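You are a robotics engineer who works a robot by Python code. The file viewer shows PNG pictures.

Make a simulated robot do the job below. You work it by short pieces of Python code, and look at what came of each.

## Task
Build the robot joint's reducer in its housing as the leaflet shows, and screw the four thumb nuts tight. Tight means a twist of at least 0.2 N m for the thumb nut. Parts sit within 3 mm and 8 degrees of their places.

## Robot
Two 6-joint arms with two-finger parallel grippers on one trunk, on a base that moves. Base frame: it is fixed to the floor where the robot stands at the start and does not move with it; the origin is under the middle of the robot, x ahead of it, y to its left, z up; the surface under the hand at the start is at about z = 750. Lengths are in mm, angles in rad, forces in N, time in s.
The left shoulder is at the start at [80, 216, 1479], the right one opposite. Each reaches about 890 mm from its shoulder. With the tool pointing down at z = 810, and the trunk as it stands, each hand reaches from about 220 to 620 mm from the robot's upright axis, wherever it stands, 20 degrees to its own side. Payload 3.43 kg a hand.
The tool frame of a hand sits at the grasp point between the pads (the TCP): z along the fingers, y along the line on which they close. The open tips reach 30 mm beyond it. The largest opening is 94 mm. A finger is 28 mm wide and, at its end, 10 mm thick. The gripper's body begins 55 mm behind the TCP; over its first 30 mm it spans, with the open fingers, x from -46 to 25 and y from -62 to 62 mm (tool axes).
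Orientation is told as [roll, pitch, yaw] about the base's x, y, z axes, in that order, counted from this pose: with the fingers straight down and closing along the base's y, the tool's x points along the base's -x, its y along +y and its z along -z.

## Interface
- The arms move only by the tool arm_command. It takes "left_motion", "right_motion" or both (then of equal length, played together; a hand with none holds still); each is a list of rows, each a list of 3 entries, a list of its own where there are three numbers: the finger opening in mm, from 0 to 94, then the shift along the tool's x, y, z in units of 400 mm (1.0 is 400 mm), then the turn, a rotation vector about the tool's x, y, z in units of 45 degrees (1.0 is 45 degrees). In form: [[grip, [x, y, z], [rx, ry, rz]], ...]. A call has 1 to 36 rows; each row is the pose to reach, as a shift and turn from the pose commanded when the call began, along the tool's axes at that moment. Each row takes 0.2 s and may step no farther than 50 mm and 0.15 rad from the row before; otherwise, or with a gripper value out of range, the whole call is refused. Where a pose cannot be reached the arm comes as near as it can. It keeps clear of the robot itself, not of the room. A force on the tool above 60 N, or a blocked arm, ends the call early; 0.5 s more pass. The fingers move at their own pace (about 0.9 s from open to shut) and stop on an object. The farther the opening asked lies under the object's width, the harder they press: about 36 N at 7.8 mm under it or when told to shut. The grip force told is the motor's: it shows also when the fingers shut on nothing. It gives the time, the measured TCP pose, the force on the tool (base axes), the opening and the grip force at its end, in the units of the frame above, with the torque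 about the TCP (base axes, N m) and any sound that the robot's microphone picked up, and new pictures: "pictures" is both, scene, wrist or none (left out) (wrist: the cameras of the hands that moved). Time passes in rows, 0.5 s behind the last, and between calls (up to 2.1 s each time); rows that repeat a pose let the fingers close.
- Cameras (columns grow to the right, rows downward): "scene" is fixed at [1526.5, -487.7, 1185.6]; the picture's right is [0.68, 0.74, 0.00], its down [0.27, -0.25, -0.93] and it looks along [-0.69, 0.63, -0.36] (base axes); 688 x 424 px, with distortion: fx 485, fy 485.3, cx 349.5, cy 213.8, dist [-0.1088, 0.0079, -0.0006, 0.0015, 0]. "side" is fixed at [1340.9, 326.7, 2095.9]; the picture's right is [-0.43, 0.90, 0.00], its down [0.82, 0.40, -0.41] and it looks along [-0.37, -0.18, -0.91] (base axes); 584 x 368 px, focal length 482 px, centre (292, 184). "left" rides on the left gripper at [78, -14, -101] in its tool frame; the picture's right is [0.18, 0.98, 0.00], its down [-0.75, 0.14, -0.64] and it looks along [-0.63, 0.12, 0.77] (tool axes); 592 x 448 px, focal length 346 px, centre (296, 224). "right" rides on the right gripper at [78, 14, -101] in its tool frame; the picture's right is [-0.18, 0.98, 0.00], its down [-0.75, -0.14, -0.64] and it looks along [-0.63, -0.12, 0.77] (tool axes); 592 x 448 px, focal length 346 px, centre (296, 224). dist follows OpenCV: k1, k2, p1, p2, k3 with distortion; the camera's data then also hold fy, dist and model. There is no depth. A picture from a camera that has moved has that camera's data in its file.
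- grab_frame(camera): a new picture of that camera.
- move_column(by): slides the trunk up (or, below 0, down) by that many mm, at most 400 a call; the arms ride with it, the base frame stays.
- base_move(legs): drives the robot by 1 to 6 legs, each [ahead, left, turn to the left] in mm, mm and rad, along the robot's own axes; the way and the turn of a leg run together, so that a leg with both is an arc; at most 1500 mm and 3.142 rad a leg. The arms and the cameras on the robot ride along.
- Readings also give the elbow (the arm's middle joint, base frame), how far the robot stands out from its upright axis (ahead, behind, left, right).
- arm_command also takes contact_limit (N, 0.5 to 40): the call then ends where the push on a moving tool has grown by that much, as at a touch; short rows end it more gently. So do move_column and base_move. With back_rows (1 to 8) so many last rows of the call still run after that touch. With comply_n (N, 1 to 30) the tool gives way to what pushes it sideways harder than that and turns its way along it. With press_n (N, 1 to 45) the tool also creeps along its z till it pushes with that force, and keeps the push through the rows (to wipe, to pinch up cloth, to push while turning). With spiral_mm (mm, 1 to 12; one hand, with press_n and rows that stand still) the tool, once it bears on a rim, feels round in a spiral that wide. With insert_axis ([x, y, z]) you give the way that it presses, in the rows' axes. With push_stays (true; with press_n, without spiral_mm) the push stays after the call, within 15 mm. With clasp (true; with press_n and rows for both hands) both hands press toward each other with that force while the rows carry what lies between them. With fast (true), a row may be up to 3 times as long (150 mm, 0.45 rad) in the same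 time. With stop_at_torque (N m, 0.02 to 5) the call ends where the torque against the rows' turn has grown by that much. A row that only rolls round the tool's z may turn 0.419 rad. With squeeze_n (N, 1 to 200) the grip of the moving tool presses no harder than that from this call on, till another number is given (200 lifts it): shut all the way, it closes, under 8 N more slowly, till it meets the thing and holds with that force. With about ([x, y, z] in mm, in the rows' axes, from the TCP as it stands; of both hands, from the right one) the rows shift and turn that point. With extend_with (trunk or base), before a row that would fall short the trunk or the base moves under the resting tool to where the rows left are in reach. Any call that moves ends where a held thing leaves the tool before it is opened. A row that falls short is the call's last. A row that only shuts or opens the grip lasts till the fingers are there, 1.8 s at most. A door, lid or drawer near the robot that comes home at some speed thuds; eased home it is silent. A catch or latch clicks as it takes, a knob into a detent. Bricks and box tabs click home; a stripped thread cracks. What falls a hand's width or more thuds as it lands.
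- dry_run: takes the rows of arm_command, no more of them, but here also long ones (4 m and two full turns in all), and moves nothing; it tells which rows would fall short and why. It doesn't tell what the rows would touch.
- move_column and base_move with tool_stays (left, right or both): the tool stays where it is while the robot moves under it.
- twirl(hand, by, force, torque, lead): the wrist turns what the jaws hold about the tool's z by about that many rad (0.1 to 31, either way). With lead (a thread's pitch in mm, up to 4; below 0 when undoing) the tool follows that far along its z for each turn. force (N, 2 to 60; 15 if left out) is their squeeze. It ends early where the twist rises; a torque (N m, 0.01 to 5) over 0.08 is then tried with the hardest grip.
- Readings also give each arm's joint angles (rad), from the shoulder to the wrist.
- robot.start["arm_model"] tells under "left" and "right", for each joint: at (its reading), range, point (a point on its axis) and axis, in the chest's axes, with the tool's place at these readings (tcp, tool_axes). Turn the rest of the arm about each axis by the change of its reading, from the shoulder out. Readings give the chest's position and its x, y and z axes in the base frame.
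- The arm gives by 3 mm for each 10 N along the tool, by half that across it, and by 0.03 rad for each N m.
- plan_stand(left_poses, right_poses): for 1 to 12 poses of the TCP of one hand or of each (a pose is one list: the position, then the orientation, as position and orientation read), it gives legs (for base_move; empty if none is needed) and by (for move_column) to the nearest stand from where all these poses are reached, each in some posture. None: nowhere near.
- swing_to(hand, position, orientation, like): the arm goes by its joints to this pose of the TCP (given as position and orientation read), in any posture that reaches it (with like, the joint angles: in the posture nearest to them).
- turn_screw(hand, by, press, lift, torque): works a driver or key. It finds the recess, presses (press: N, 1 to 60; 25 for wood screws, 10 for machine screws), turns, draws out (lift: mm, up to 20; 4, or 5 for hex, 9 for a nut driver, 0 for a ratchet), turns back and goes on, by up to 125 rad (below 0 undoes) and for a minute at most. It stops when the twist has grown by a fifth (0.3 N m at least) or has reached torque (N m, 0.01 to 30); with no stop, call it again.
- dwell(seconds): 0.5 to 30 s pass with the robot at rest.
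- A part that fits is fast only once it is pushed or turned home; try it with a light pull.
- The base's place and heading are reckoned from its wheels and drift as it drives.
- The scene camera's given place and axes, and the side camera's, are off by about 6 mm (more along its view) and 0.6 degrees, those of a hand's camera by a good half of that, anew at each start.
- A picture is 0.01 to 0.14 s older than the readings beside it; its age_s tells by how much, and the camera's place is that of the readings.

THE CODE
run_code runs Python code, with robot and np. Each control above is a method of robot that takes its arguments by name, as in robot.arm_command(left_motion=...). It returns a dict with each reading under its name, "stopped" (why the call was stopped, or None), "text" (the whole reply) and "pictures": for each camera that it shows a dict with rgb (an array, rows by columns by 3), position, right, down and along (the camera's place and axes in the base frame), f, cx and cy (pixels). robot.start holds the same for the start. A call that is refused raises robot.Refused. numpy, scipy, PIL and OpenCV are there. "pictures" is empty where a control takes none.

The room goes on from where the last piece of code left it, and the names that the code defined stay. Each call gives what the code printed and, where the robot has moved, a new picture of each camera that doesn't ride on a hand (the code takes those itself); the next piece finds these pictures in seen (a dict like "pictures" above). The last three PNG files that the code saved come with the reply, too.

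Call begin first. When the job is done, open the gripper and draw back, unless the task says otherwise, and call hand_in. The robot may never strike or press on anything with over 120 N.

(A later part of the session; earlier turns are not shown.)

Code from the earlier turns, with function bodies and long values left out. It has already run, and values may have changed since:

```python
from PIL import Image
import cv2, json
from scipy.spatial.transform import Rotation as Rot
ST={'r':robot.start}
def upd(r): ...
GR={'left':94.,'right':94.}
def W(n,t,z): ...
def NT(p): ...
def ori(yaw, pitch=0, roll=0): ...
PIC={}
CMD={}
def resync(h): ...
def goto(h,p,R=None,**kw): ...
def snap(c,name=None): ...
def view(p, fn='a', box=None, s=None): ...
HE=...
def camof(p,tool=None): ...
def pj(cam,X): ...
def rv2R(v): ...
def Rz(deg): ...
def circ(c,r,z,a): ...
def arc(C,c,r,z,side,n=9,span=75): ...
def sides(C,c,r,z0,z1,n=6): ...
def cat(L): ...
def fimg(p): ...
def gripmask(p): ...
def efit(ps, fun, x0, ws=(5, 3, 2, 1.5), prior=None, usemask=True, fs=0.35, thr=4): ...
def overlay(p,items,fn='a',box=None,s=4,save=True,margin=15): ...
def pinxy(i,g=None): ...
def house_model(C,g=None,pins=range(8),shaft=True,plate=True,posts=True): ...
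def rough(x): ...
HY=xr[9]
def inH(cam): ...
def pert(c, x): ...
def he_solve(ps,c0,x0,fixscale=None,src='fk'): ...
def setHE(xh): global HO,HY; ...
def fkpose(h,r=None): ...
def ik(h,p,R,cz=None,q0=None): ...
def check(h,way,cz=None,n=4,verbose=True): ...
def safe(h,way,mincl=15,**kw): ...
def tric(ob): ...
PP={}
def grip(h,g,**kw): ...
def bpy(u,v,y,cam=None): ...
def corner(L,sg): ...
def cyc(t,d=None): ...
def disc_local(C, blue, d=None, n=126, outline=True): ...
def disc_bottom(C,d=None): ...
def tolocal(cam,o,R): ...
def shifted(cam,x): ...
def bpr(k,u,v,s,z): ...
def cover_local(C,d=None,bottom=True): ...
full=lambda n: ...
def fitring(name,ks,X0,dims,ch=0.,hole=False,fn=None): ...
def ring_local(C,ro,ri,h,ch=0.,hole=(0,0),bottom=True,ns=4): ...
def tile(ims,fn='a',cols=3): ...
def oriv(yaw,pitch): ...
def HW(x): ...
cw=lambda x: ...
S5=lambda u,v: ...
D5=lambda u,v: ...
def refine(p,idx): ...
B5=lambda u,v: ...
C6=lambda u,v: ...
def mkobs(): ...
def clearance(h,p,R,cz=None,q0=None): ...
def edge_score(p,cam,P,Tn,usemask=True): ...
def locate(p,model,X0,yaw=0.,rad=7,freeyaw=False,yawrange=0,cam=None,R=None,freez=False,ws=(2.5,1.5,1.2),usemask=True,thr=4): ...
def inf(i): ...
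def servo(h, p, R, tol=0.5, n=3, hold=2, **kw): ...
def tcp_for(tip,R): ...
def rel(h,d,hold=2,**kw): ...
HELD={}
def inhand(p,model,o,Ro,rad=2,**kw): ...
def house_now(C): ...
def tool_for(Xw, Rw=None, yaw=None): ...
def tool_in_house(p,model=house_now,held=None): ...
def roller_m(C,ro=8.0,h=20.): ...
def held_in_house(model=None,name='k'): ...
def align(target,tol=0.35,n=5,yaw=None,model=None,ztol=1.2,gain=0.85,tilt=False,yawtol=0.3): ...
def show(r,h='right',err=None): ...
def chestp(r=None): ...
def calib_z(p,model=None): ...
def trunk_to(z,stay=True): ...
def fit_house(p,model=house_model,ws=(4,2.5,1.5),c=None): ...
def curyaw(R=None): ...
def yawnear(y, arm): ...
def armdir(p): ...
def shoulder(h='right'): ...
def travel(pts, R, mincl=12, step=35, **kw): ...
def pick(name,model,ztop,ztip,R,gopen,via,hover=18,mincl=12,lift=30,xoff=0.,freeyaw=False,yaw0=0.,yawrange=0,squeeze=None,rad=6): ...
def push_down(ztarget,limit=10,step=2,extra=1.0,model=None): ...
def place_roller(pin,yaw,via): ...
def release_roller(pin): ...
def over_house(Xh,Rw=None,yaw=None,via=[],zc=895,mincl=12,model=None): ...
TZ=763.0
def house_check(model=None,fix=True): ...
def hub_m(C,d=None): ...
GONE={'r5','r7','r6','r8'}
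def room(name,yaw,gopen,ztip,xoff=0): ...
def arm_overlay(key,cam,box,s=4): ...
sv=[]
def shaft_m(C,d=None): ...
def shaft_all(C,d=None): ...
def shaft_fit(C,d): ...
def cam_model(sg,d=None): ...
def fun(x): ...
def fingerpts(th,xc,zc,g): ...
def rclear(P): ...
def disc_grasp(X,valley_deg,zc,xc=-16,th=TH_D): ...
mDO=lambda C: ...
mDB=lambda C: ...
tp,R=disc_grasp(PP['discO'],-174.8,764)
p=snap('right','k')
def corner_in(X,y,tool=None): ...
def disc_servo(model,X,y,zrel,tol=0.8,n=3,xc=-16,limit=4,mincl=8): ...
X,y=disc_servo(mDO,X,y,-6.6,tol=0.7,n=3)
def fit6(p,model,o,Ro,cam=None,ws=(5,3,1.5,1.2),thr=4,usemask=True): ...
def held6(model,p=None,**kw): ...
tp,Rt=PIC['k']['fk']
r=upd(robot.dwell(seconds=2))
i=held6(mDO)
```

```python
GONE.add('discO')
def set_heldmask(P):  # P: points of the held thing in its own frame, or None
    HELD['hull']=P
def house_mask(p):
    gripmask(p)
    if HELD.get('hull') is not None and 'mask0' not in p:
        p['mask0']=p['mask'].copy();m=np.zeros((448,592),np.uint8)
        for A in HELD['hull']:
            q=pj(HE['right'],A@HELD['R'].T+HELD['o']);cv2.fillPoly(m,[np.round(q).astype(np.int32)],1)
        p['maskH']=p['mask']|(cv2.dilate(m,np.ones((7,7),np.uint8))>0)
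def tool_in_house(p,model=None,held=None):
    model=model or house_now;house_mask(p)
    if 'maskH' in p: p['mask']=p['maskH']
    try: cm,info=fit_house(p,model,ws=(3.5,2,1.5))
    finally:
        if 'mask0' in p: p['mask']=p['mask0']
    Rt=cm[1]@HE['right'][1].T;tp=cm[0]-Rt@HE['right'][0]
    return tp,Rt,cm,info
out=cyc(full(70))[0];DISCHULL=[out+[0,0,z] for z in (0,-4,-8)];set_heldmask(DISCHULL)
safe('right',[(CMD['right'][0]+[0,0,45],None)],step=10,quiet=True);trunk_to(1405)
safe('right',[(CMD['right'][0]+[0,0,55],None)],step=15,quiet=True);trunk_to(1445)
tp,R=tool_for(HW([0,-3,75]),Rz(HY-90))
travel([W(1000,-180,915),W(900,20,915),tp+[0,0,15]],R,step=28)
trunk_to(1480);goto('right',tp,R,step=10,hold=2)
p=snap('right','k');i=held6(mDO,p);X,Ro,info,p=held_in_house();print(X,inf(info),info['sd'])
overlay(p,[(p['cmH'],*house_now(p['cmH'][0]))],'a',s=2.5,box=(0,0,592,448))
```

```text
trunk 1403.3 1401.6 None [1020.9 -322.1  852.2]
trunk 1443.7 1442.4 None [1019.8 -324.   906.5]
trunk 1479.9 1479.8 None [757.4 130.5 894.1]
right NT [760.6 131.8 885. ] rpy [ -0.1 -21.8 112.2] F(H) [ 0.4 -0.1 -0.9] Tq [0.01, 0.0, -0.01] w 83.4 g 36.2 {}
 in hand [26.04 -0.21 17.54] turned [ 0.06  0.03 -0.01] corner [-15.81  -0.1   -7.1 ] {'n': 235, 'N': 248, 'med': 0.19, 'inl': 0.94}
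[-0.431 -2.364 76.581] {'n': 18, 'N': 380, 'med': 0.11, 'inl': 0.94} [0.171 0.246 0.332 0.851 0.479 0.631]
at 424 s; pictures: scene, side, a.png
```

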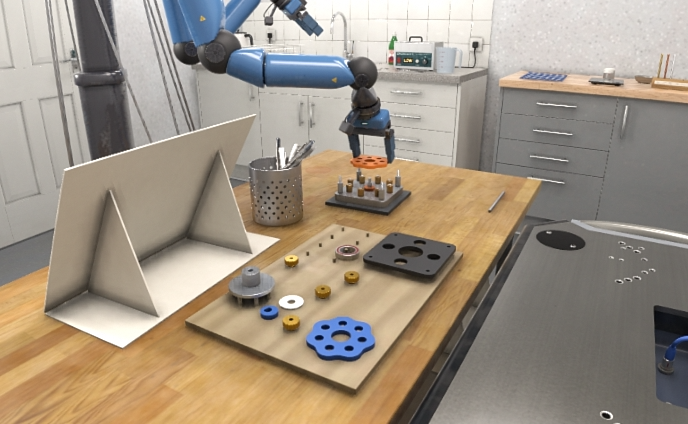

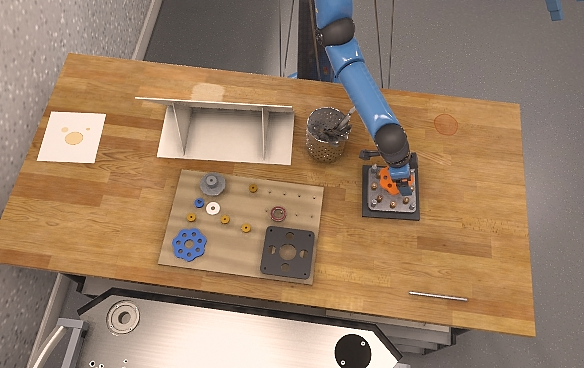

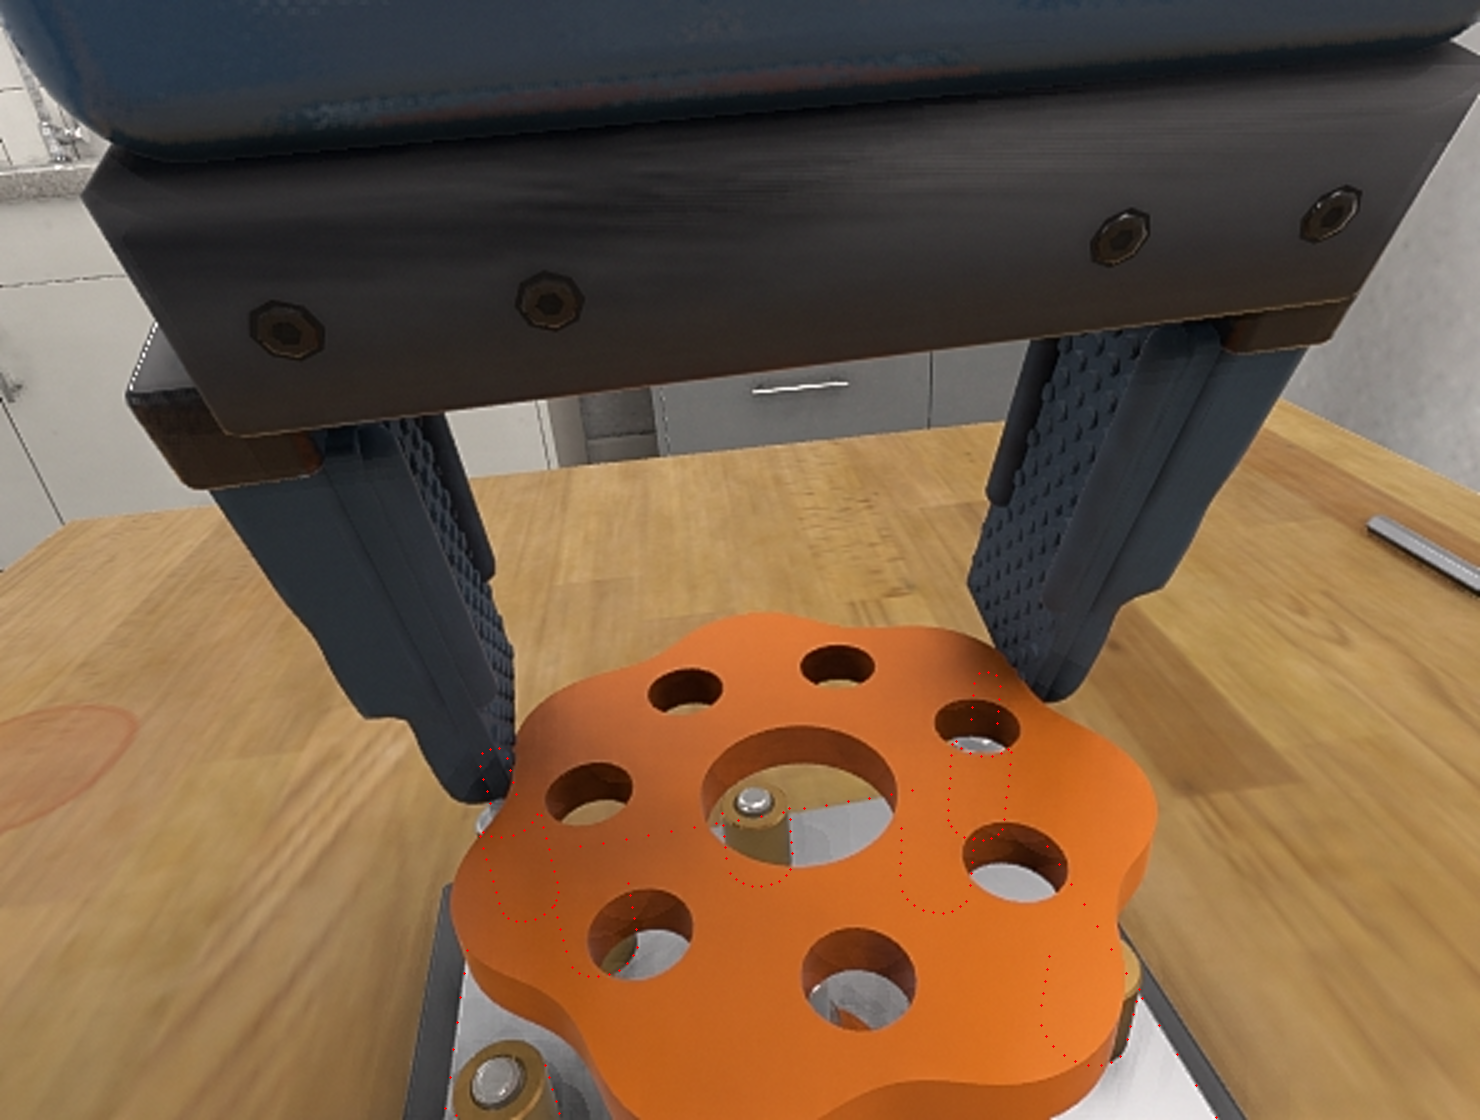

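```python
RM=dict(ro=7.9,h=20.,rt=7.75,rpin=3.0,zpin=21.9)
def rollers_m(C,d=None,low=True):
    d=d or RM;L=[]
    for i in range(8):
        c=pinxy(i);L+=[sides(C,c,d['ro'],2 if low else 11,17.5,5),arc(C,c,d['rt'],d['h']-.2,'far',9,75),circ(c,d['rpin'],d['zpin'],full(6))]
        if low: L.append(arc(C,c,d['ro']-.1,0,'near',9,65))
    return cat(L)
def house_now(C): return cat([house_model(C,pins=[],shaft=False),rollers_m(C)])
def frame_only(C): return house_model(C,pins=[],shaft=False)
hs=HELD['hull'];HELD['hull']=None
for p in sv: p['cmH'],info=fit_house(p,frame_only,ws=(2,1.5),c=p['cmH'])
rk=list(RM)
def fun(x): return [(p['cmH'],*rollers_m(p['cmH'][0],dict(zip(rk,x)))) for p in sv]
x,info=efit(sv,fun,list(RM.values()),ws=(2,1.5),prior=lambda x:np.array([(x[2]-x[0]+.15)*20]));print(dict(zip(rk,x.round(2))),inf(info));RM.update(zip(rk,map(float,x)))
HELD['hull']=hs
r=rel('right',[0,0,-32],step=5,contact_limit=4)
X,Ro,info,p=held_in_house();print(X,np.degrees(Rot.from_matrix(Ro).as_euler('xyz')),inf(info),info['sd'])
overlay(p,[(p['cmH'],*house_now(p['cmH'][0]))],'a',s=2.5,box=(0,100,592,448))
```

```text
{'ro': np.float64(7.84), 'h': np.float64(19.88), 'rt': np.float64(7.91), 'rpin': np.float64(2.89), 'zpin': np.float64(21.35)} {'n': 900, 'N': 1088, 'med': 0.35, 'inl': 0.77}
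right NT [759.4 131.9 851.4] rpy [  0.  -21.7 112.2] F(H) [-0.1  0.2 -0.7] Tq [0.01, 0.03, 0.04] w 83.4 g 36.0 {}
[-0.688 -0.988 44.095] [  0.492  -0.701 -89.892] {'n': 74, 'N': 500, 'med': 0.19, 'inl': 0.85} [0.061 0.112 0.111 0.382 0.182 0.173]
at 426 s; pictures: scene, side, a.png
```

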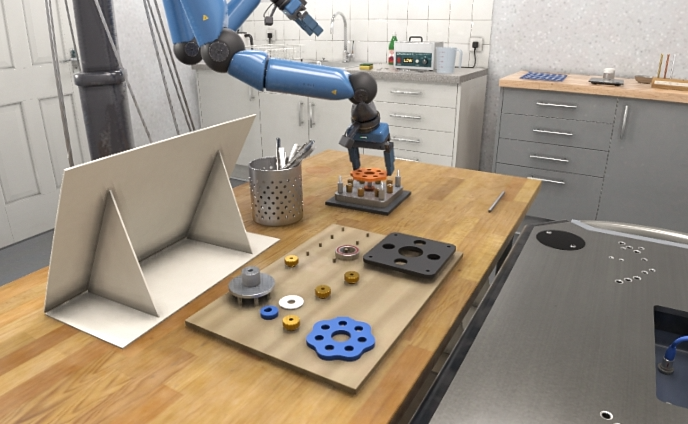

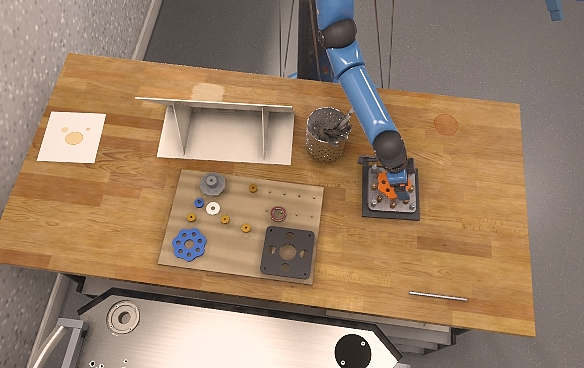

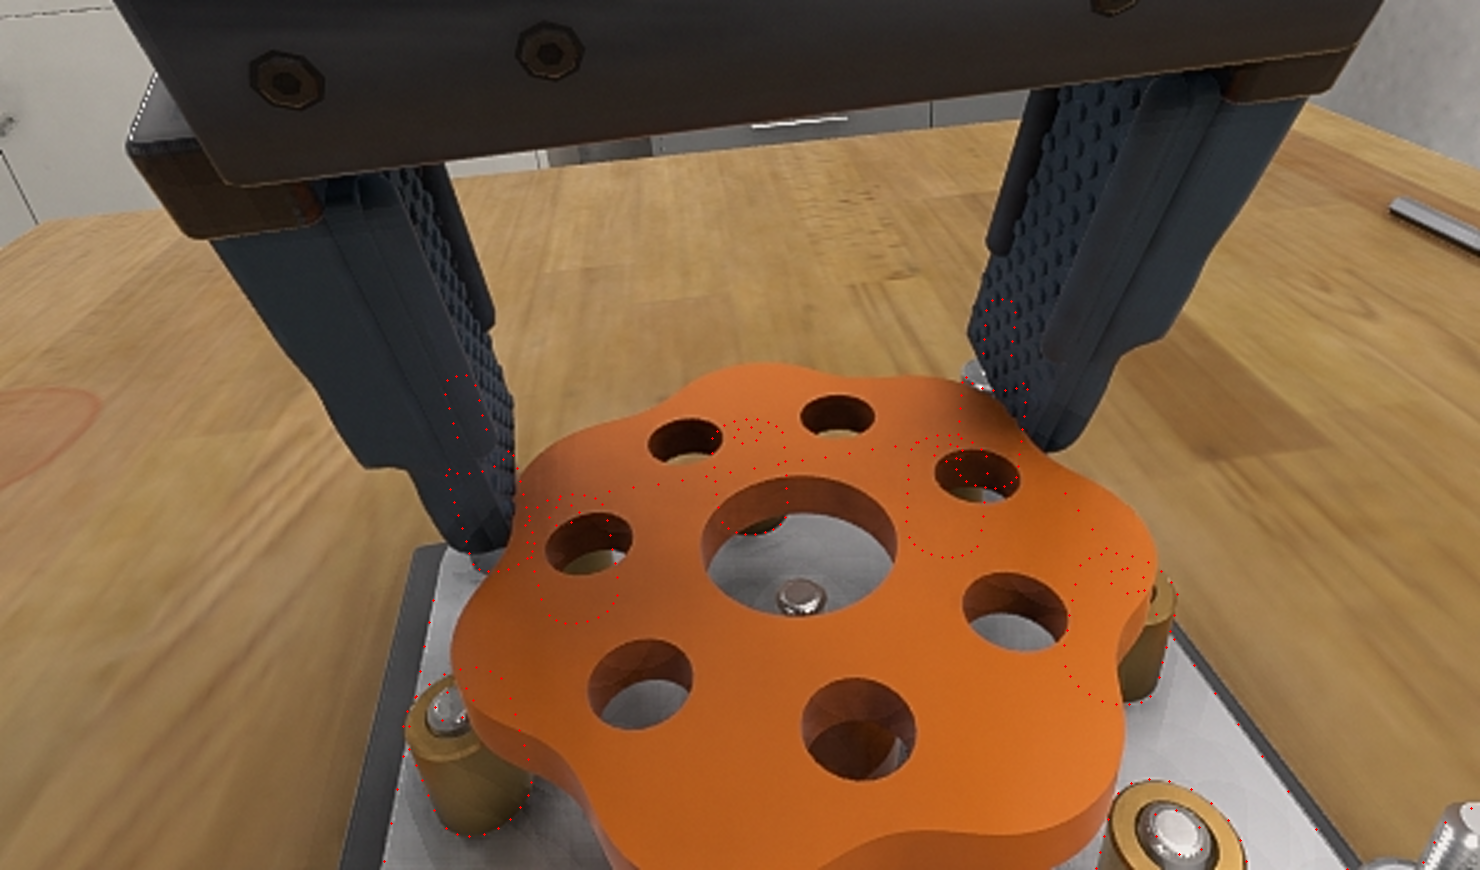

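```python
RM.update(ro=7.87,rt=7.8,h=19.9)
def fit_house(p,model=house_model,ws=(4,2.5,1.5),c=None):
    c=c or inH(camof(p));best=None
    for dz in (0,-3,3):
        c1=(c[0]+[0,0,dz],c[1])
        def fun(x):
            cm=pert(c1,x);return [(cm,*model(cm[0]))]
        x,info=efit([p],fun,np.zeros(6),ws=ws,prior=lambda x:np.r_[x[:3]*.2,x[3:]*1.5])
        sc_=info['n']*info['inl']
        if best is None or sc_>best[0]: best=(sc_,pert(c1,x),info)
        if info['inl']>0.78 and info['med']<0.3: break
    return best[1],best[2]
X,Ro,e=align([0,-3,30.5],yaw=-90,tol=0.3,gain=0.6,yawtol=0.35,n=7)
p=PIC['k'];overlay(p,[(p['cmH'],*house_now(p['cmH'][0])),(p['cmH'],*circ((0,0),2.9,30.7,full(12)))],'a',s=3,box=(90,200,592,448))
```

```text
e [  0.73  -1.97 -13.58] eyaw -0.10 tilt [0.66 0.51] {'n': 74, 'N': 500, 'med': 0.21, 'inl': 0.86}
  e [ 0.04  0.38 -0.15] eyaw 0.26 tilt [0.45 0.18] {'n': 113, 'N': 500, 'med': 0.29, 'inl': 0.8}
  e [0.5  0.31 0.6 ] eyaw -0.10 tilt [0.83 0.37] {'n': 116, 'N': 500, 'med': 0.35, 'inl': 0.78}
  e [ 0.22  0.3  -0.62] eyaw 0.00 tilt [0.1  0.54] {'n': 106, 'N': 500, 'med': 0.26, 'inl': 0.77}
  e [-0.27 -0.09 -0.17] eyaw -0.23 tilt [0.47 0.21] {'n': 115, 'N': 500, 'med': 0.28, 'inl': 0.77}
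at 430 s; pictures: scene, side, a.png
```

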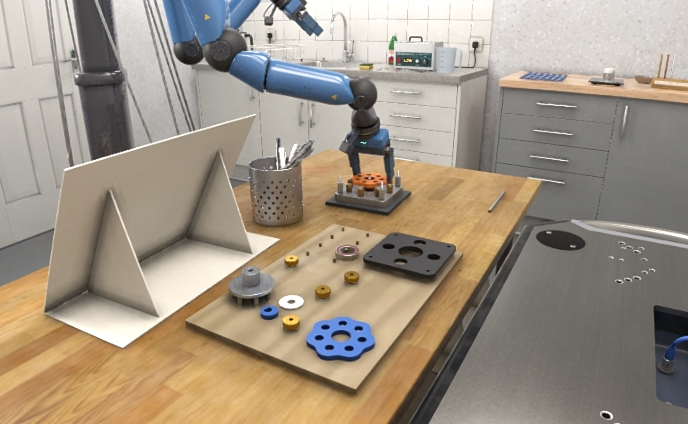

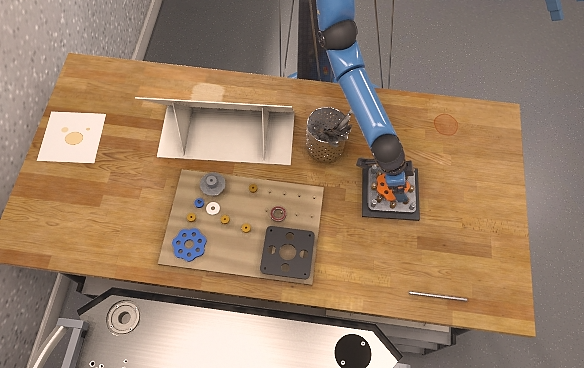

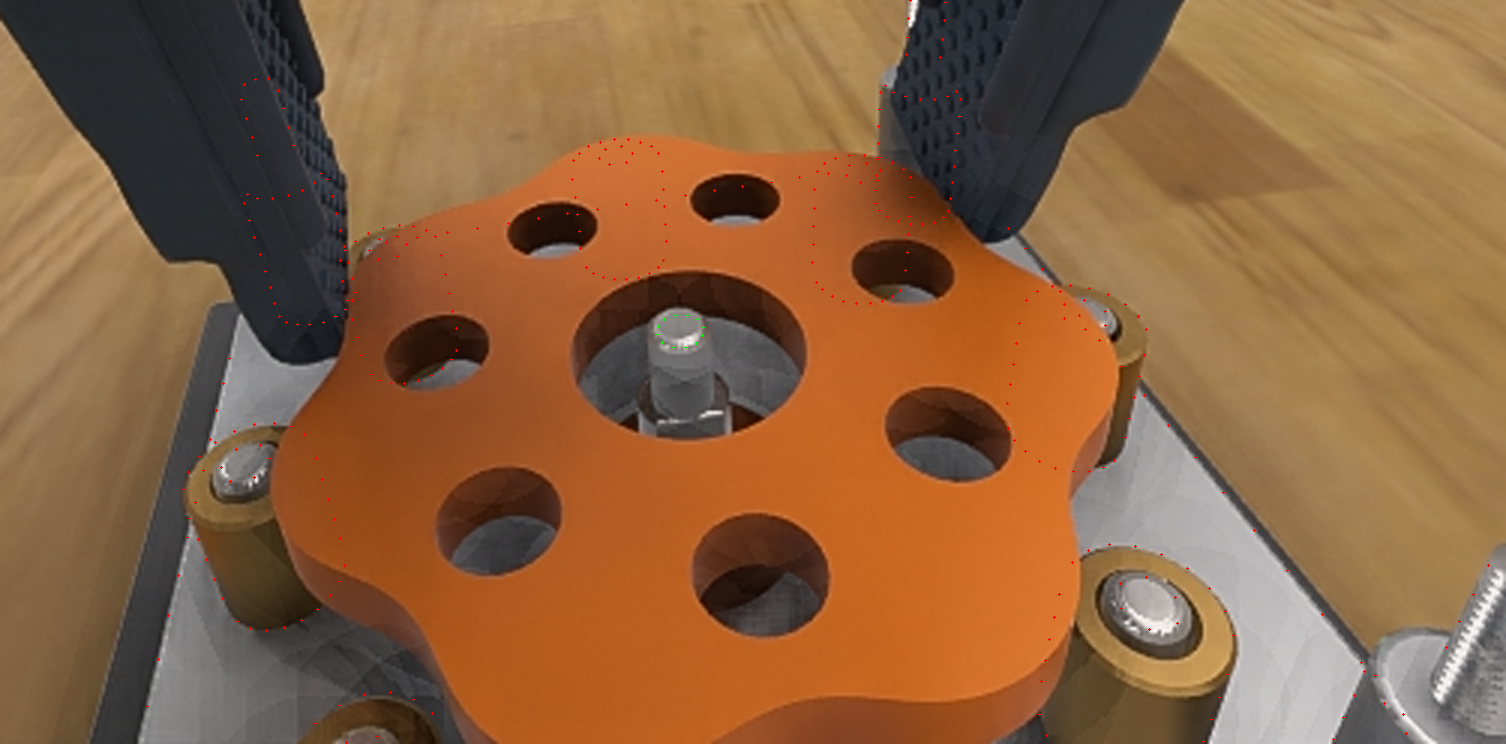

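```python
X,r=push_down(25,limit=3,extra=0,step=1);held6(mDO,PIC['k'])
if not r['stopped']:
    X,r=push_down(20.8,limit=3,extra=0,step=1);held6(mDO,PIC['k'])
view(PIC['k'],'a',box=(90,200,592,448),s=3)
```

```text
right NT [759.4 129.9 831.5] rpy [  0.2 -21.7 112.1] F(H) [ 0.1 -0.6 -0.3] Tq [0.0, -0.04, -0.04] w 83.4 g 35.9 {}
 now [-0.15 -3.06 24.24] {'n': 167, 'N': 500, 'med': 0.32, 'inl': 0.74}
 in hand [25.88 -0.21 17.36] turned [-0.01 -0.82  0.03] corner [-15.83  -0.1   -7.09] {'n': 232, 'N': 248, 'med': 0.19, 'inl': 0.95}
right NT [760.5 130.5 828.9] rpy [  0.1 -21.7 112.1] F(H) [ 0.3  0.2 -1.8] Tq [-0.01, -0.03, -0.01] w 83.4 g 36.0 {}
 now [-0.05 -2.76 21.22] {'n': 187, 'N': 500, 'med': 0.32, 'inl': 0.78}
 in hand [25.89 -0.21 17.37] turned [-0.01  0.    0.  ] corner [-15.83  -0.09  -7.08] {'n': 231, 'N': 248, 'med': 0.18, 'inl': 0.97}
at 433 s; pictures: scene, side, a.png
```

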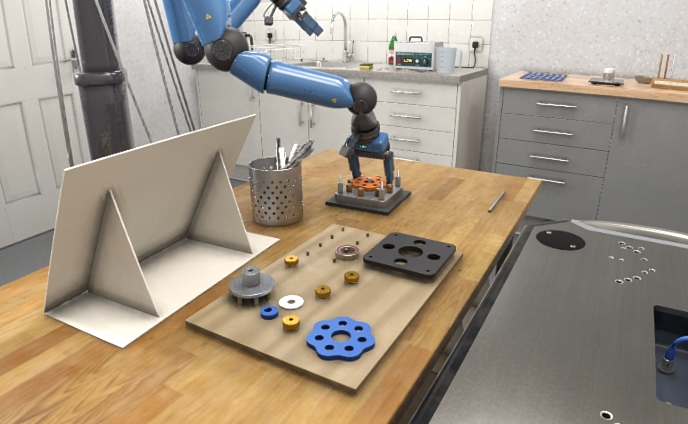

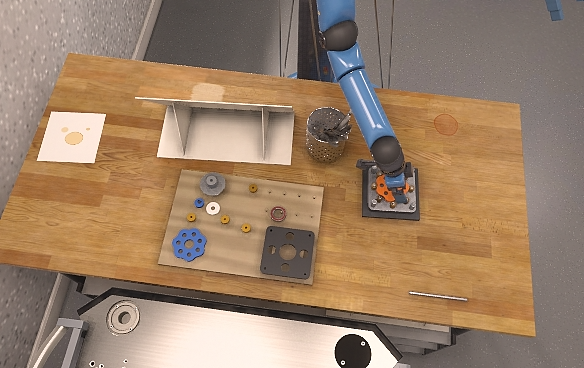

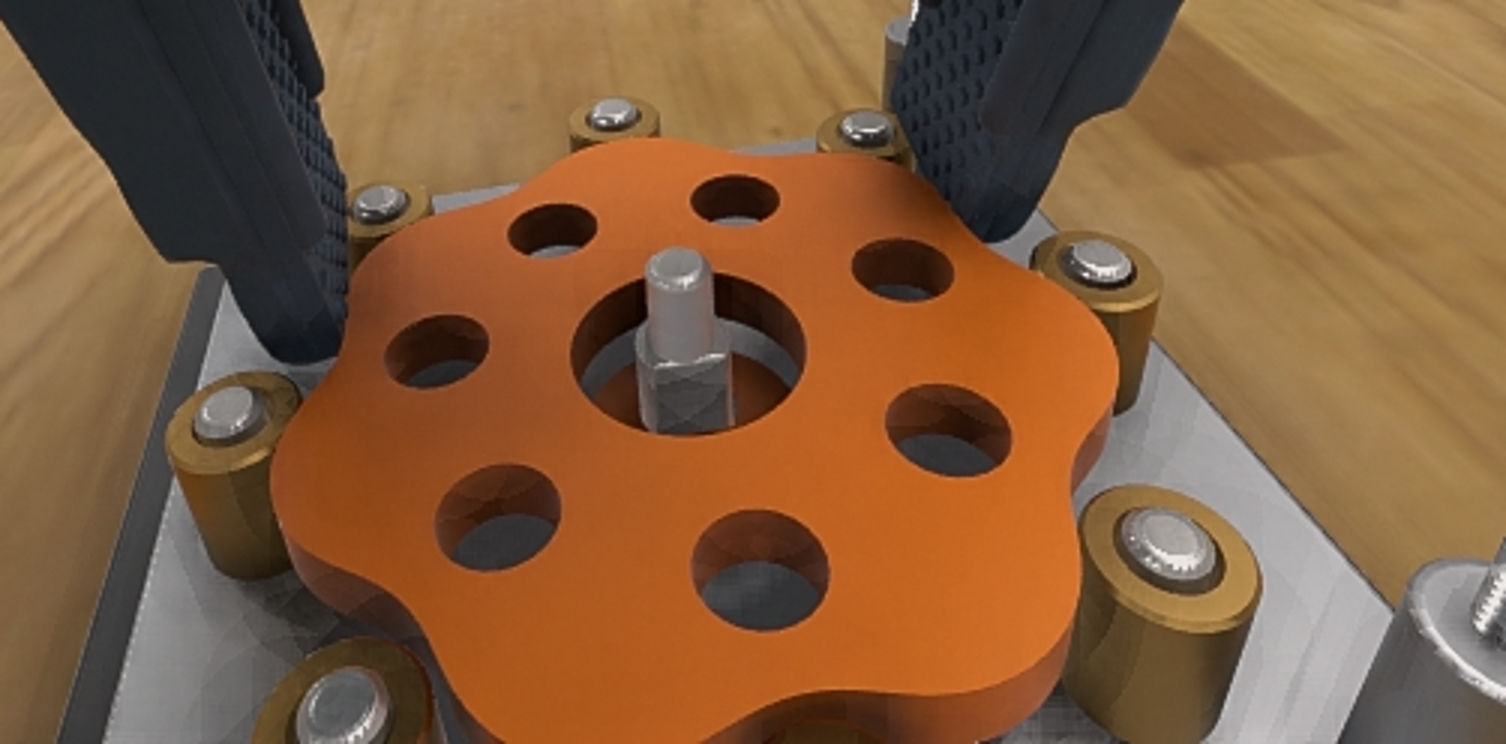

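```python
X,r=push_down(16.5,limit=3,extra=0,step=0.8);held6(mDO,PIC['k'])
if r['stopped']: rel('right',[0,0,0.8],quiet=True)
r=grip('right',88);show(r)
set_heldmask(None)
r=rel('right',[0,0,12],step=3,contact_limit=6)
p=snap('right','k');view(p,'a',box=(90,200,592,448),s=3)
```

```text
right NT [759.3 130.1 825. ] rpy [  0.1 -21.7 112.1] F(H) [-0.6  0.8  0. ] Tq [0.08, -0.02, -0.02] w 83.4 g 35.8 {'stopped': 'stopped in row 6 (right hand'}
 now [-0.26 -2.82 18.55] {'n': 196, 'N': 500, 'med': 0.32, 'inl': 0.74}
 in hand [25.89 -0.21 17.36] turned [0.   0.02 0.03] corner [-15.83  -0.09  -7.09] {'n': 231, 'N': 248, 'med': 0.19, 'inl': 0.95}
right NT [760.8 130.8 826.5] rpy [  0.4 -22.2 112. ] F(H) [-0.1  0.  -0. ] Tq [-0.01, 0.0, 0.0] w 88.1 g 0.0 {}
right NT [760.7 129.7 838.5] rpy [  0.4 -22.2 112.1] F(H) [-0.3 -0.5  0. ] Tq [0.01, -0.02, -0.03] w 88.1 g 0.1 {}
at 438 s; pictures: scene, side, a.png
```

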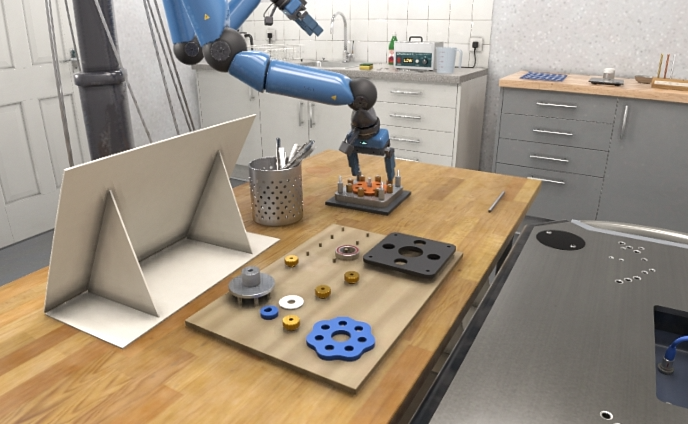

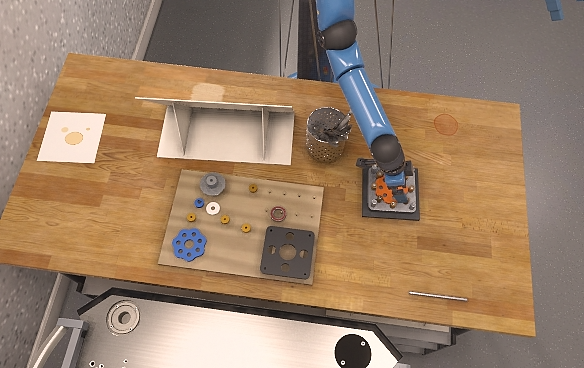

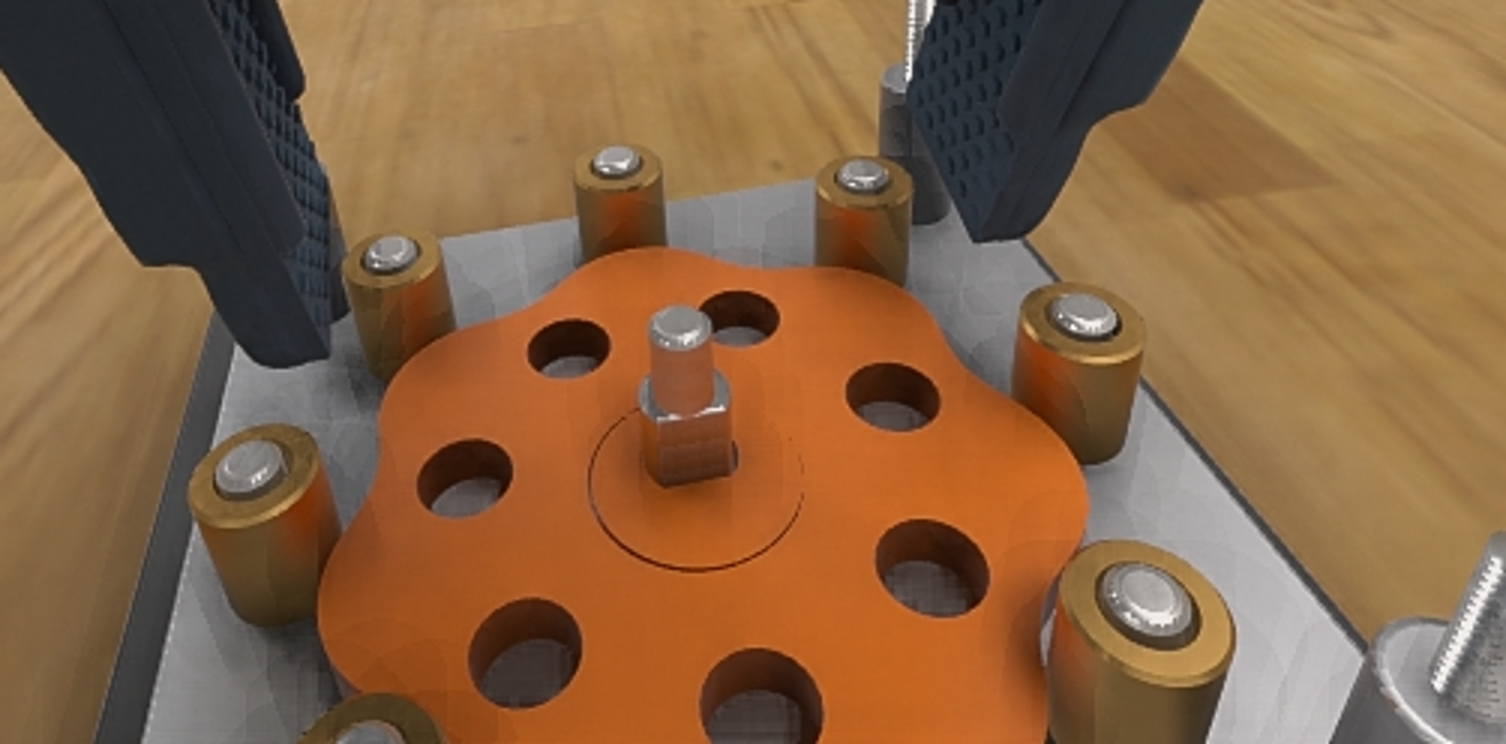

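```python
def house_now(C): return cat([house_model(C,pins=[],shaft=False),rollers_m(C,low=False)])
safe('right',[(CMD['right'][0]+[0,0,45],None)],step=15,quiet=True)
travel([HW([0,0,100])],ori(40))
trunk_to(1408);p=snap('right','k');calib_z(p);tpH,RtH,cm,info=tool_in_house(p)
o,Ro,i=fit6(p,mDO,np.array([0,-3,8.]),Rz(-90),cam=cm);print('disc',o,Rot.from_matrix(Ro).as_euler('xyz',degrees=True),inf(i))
overlay(p,i['items'],'a',s=3,margin=70)
PP['wash']=W(885,-405,765)
print([(y,room('wash',y,50,763)) for y in range(-110,80,15)])
for cz in (1400,1408,1416): print(clearance('right',tcp_for(PP['wash']-[0,0,2],ori(-30)),ori(-30),cz,q0=[1.3,.7,0,.5,0,-1,.3]))
```

```text
trunk 1408.7 1409.4 None [761.9 115.1 880.4]
calib [0.17 0.3  1.03] {'n': 324, 'N': 428, 'med': 0.24, 'inl': 0.84}
disc [ 0.473 -3.078  6.826] [  0.221   0.175 -89.69 ] {'n': 233, 'N': 248, 'med': 0.18, 'inl': 0.96}
[(-110, (3.1, 'hub')), (-95, (-2.9, 'hub')), (-80, (-4.1, 'hub')), (-65, (-1.7, 'hub')), (-50, (-3.3, 'hub')), (-35, (-3.8, 'hub')), (-20, (-9.2, 'camB')), (-5, (-7.1, 'camB')), (10, (-7.0, 'camB')), (25, (-9.3, 'camB')), (40, (-2.2, 'camB')), (55, (5.8, 'camB')), (70, (3.1, 'hub'))]
(np.float64(0.0), {'upper': 60, 'fore': 6, 'wrist': 159, 'hand': 152, 'cam': 151}, array([ 1.336,  0.604,  0.   ,  0.681, -0.   , -1.285,  0.351]))
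(np.float64(0.0), {'upper': 71, 'fore': 15, 'wrist': 159, 'hand': 152, 'cam': 151}, array([ 1.336,  0.626,  0.   ,  0.614, -0.   , -1.24 ,  0.351]))
(np.float64(0.0), {'upper': 83, 'fore': 26, 'wrist': 159, 'hand': 152, 'cam': 151}, array([ 1.336,  0.654,  0.   ,  0.533, -0.   , -1.187,  0.351]))
at 443 s; pictures: scene, side, a.png
```

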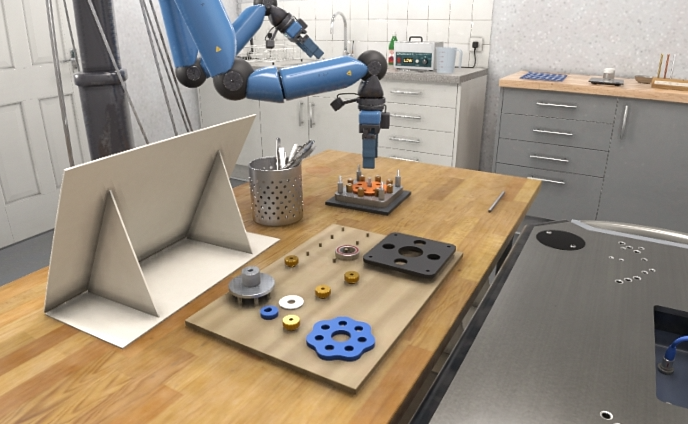

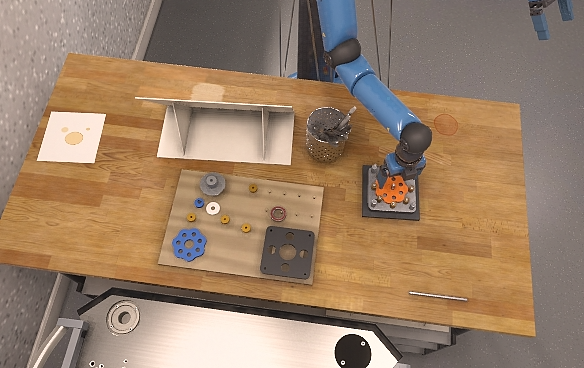

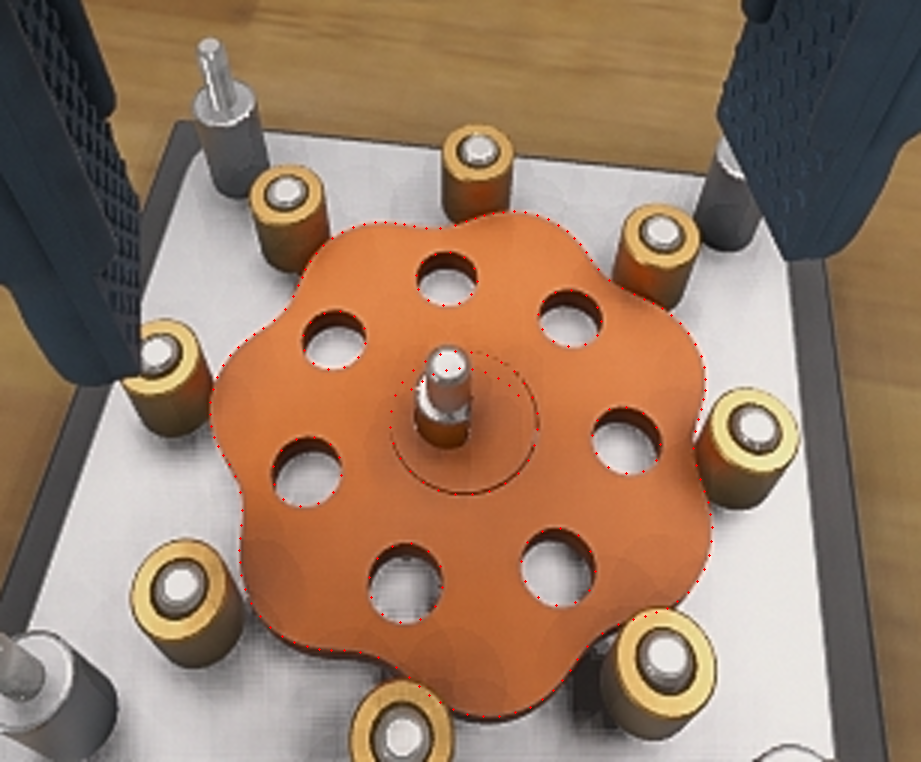

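```python
trunk_to(1424);calib_z(snap('right','k'))
def wash_m(C,ro=20.,ri=6.5): return cat([circ((0,0),ro,0.,full(44)),circ((0,0),ri,0.,full(20))])
V1=W(930,-20,900);V2=W(935,-260,890)
R=ori(57);X=PP['wash'].copy()
travel([V1,V2,W(900,-400,880)],R,g=49);safe('right',[(tcp_for(X+[0,0,28],R),R)],hold=2,mincl=5)
p=snap('right','w0');X,_,i=locate(p,wash_m,X,rad=5);print(NT(X),inf(i))
def fun(x):
    cm=tolocal(camof(p),x[:3],np.eye(3));return [(cm,*wash_m(cm[0],x[3],x[4]))]
x,info=efit([p],fun,[*X,20,6.5],ws=(2,1.5),prior=lambda x:np.array([(x[2]-765)*10]));print(x[3:],inf(info))
mB=cam_model(-1)
Xb,yb2,ib=locate(p,mB,np.array([*PP['camB'][:2],771])+W(-3,0,0),-165,rad=5,yawrange=20,freeyaw=True);print('camB',NT(Xb),yb2,inf(ib))
overlay(p,i['items']+ib['items'],'a',s=4,margin=70)
PP['wash']=X
```

```text
trunk 1423.0 1422.0 None [762.2 115.3 883.7]
calib [-0.45 -0.06 -1.98] {'n': 328, 'N': 428, 'med': 0.24, 'inl': 0.83}
right NT [ 884.4 -404.3  821.9] rpy [ 0.3  0.2 57. ] F(H) [ 0.2 -0.1 -0.3] Tq [-0.02, 0.02, 0.02] w 49.3 g 0.1 {}
[ 885.132 -403.908  765.001] {'n': 61, 'N': 64, 'med': 0.26, 'inl': 0.95}
[20.1   6.51] {'n': 63, 'N': 64, 'med': 0.21, 'inl': 0.89}
camB [ 871.097 -446.865  771.   ] -173.17915772973333 {'n': 52, 'N': 85, 'med': 0.14, 'inl': 1.0}
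at 450 s; pictures: scene, side, a.png
```

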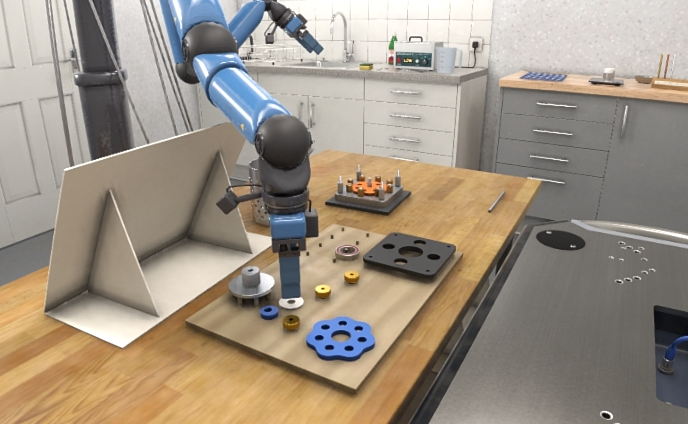

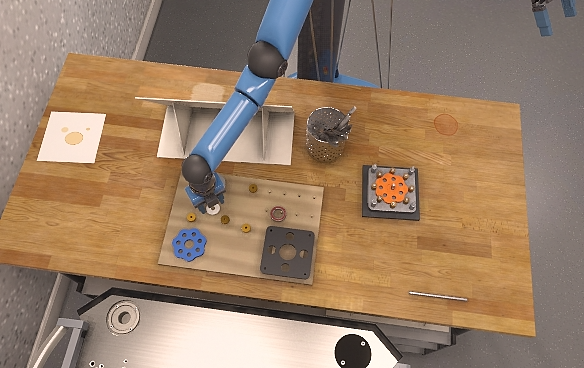

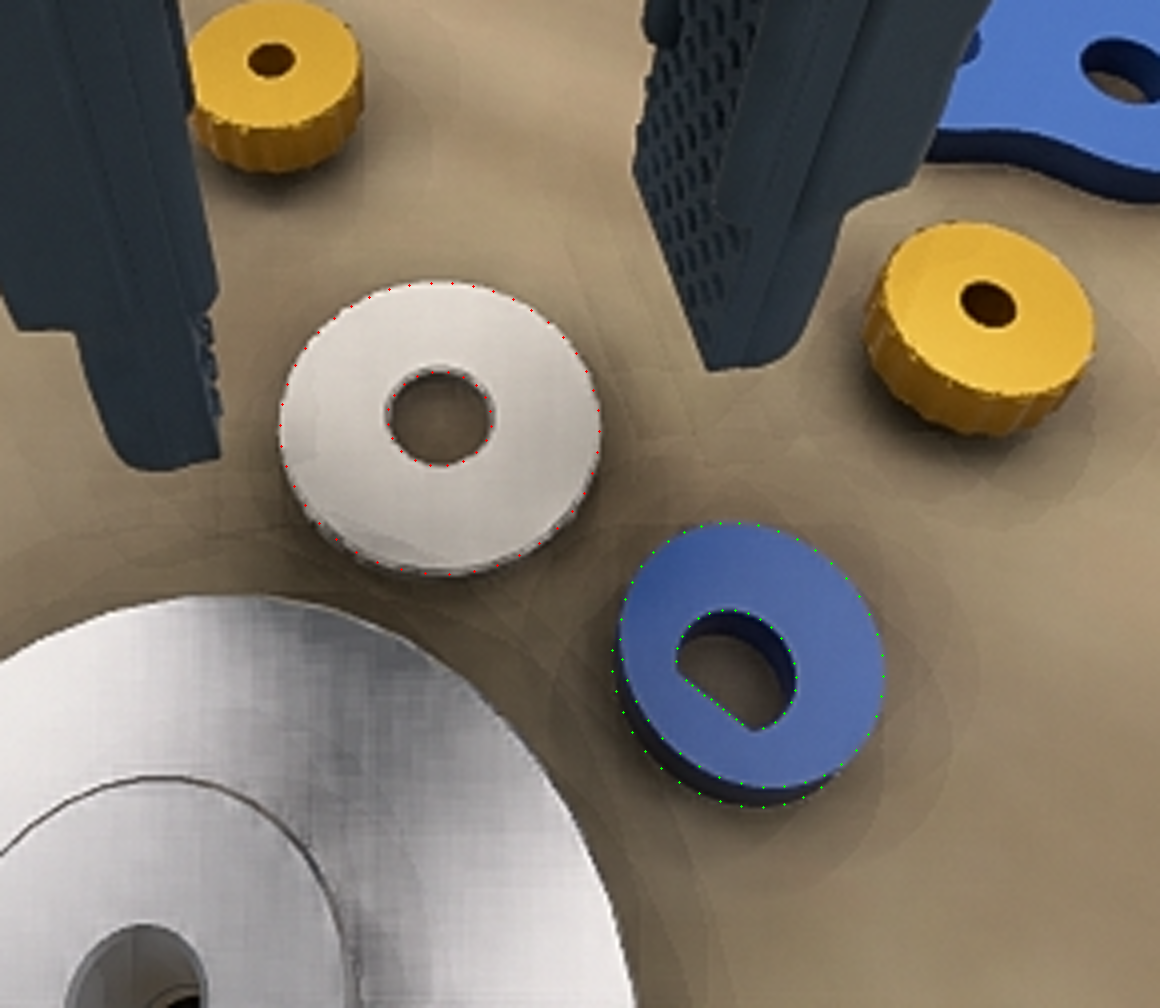

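```python
def geomask(p):
    w=p['r'][p['h']+'_width'];m=np.zeros((448,592),np.uint8);cam=HE[p['h']]
    for sg in(-1,1):
        for (z0,z1,th,xw) in [(6,29.5,10.5,14),(-62,9,17.5,15)]:
            P=np.array([[x,sg*(w/2+y)-0.3,z] for x in(-xw,xw) for y in(0.3 if z0>0 else -0.5,th+1) for z in(z0,z1)])
            cv2.fillConvexPoly(m,cv2.convexHull(np.round(pj(cam,P)).astype(np.int32)),1)
    vv,uu=np.mgrid[:448,:592]
    m|=((vv>(272+(500-uu)*0.119) if p['h']=='right' else vv>238+(uu-100)*0.125)).astype(np.uint8)
    return cv2.dilate(m,np.ones((3,3),np.uint8))>0
def gripmask(p):
    if 'mask' not in p: p['mask']=geomask(p)
    return p['mask']
fe=p['fk'][0]-p['cmd'][0]
r=safe('right',[(tcp_for([X[0],X[1],TZ+5],R)-fe*.7,R)],step=5,hold=2,contact_limit=4,mincl=5)
p=snap('right','k');X,_,i=locate(p,wash_m,X,rad=1.4);tp,Rt=p['fk'];print(Rt.T@(X-tp),inf(i))
r=rel('right',[0,0,-9],step=1,hold=0,contact_limit=2.5)
p=snap('right','k');X,_,i=locate(p,wash_m,X,rad=1.4);tp,Rt=p['fk'];print(Rt.T@(X-tp),inf(i))
im=p['rgb'].copy();im[gripmask(p)]=im[gripmask(p)]//2+np.array([100,0,0],np.uint8);Image.fromarray(im[::-1,::-1]).resize((1184,896)).save('a.png')
```

```text
right NT [ 883.8 -406.4  799.7] rpy [ 0.2  0.2 56.9] F(H) [ 0.7 -0.3 -0.4] Tq [0.0, 0.01, -0.03] w 49.3 g 0.1 {}
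[-3.666 -0.094 34.638] {'n': 58, 'N': 64, 'med': 0.33, 'inl': 0.83}
right NT [ 882.9 -405.9  791.4] rpy [ 0.3  0.2 56.9] F(H) [ 0.4 -0.3 -0.4] Tq [0.02, 0.02, -0.03] w 49.6 g 0.7 {'stopped': 'stopped in row 9 (right hand'}
[-2.287  0.547 26.372] {'n': 55, 'N': 64, 'med': 0.24, 'inl': 0.85}
at 454 s; pictures: scene, side, a.png
```

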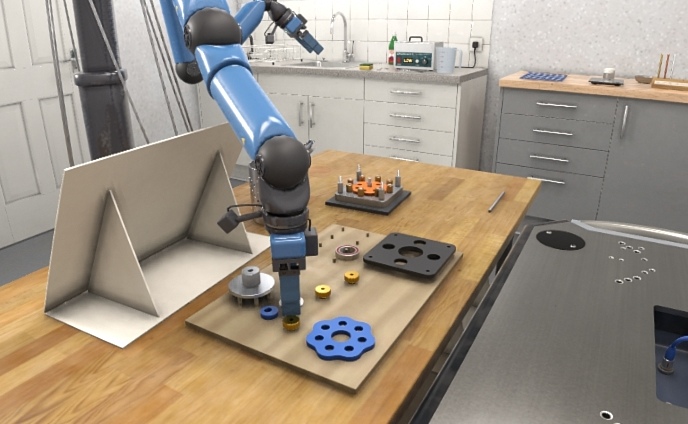

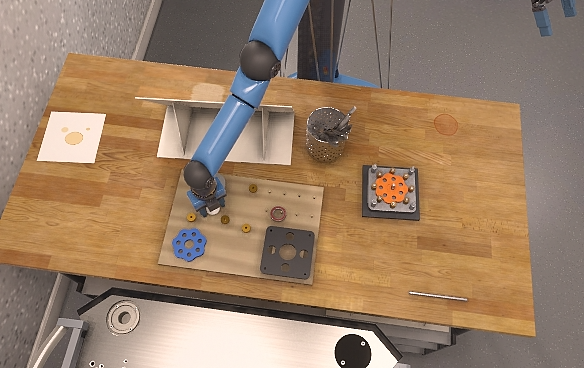

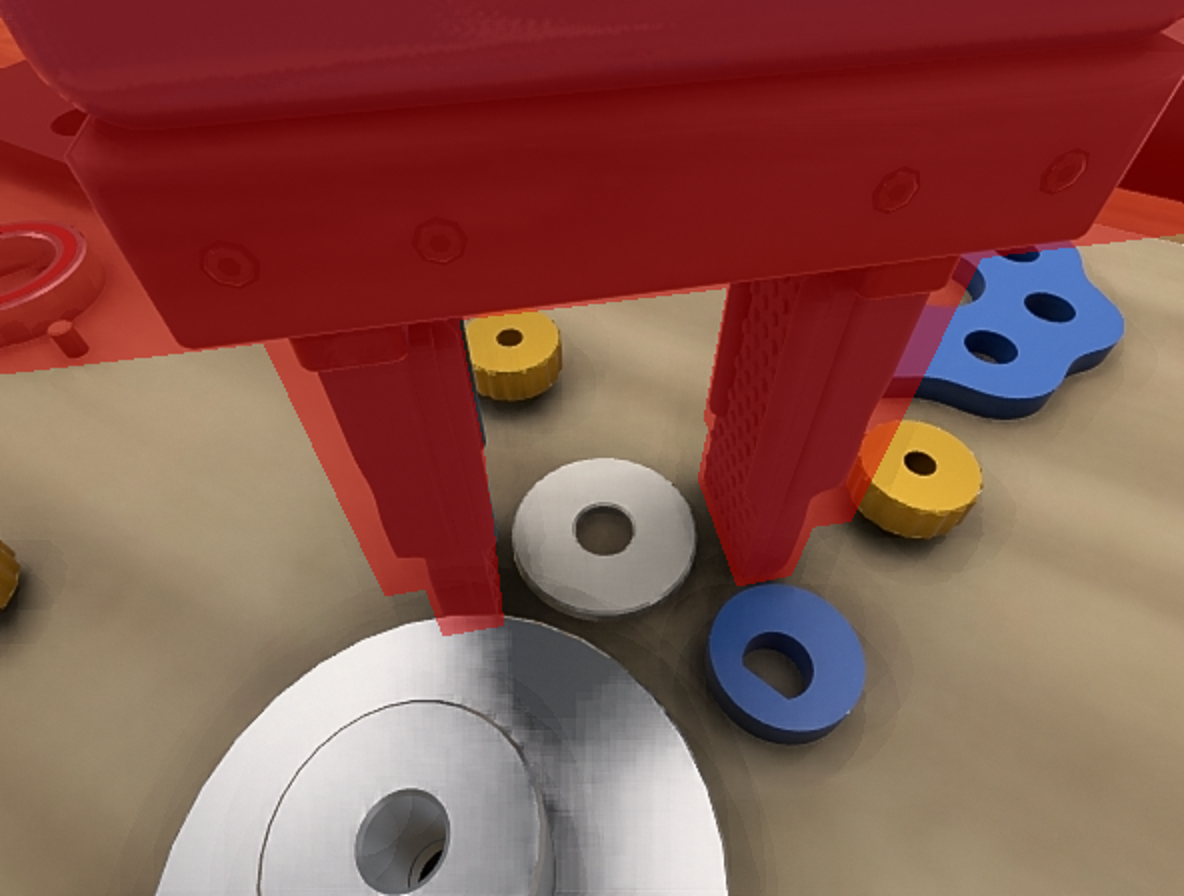

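```python
z3=[0,0,0]
r=upd(robot.arm_command(right_motion=[[49.,z3,z3]]*5+[[0.,z3,z3]]*6,press_n=2));GR['right']=0;resync('right');show(r)
r=rel('right',[0,0,22],step=4)
p=snap('right','k');HELD.update(o=np.array([-3,-.2,28.]),R=p['fk'][1].T)
o,Ro,i=inhand(p,wash_m,HELD['o'],HELD['R'],rad=2.8);print(o,inf(i));HELD['o']=o
o2,Ro,i2=fit6(p,wash_m,o,HELD['R'],ws=(2,1.5));print(o2,np.degrees(np.cross(Ro[:,2],HELD['R'][:,2])),inf(i2))
overlay(p,i['items'],'a',s=7,margin=30)
```

```text
right NT [ 883.  -405.4  792.7] rpy [ 0.1  0.3 56.9] F(H) [ 0.1 -0.1  2.2] Tq [0.03, 0.02, -0.01] w 38.1 g 36.6 {}
right NT [ 883.  -404.7  812.3] rpy [ 0.1  0.4 57. ] F(H) [ 0.  -0.1  0.3] Tq [-0.02, 0.0, -0.05] w 38.1 g 36.0 {}
[-3.716 -0.194 27.994] {'n': 46, 'N': 64, 'med': 0.32, 'inl': 0.83}
[-3.289 -0.304 27.612] [-0.172  1.039 -0.   ] {'n': 51, 'N': 64, 'med': 0.23, 'inl': 0.86}
at 458 s; pictures: scene, side, a.png
```

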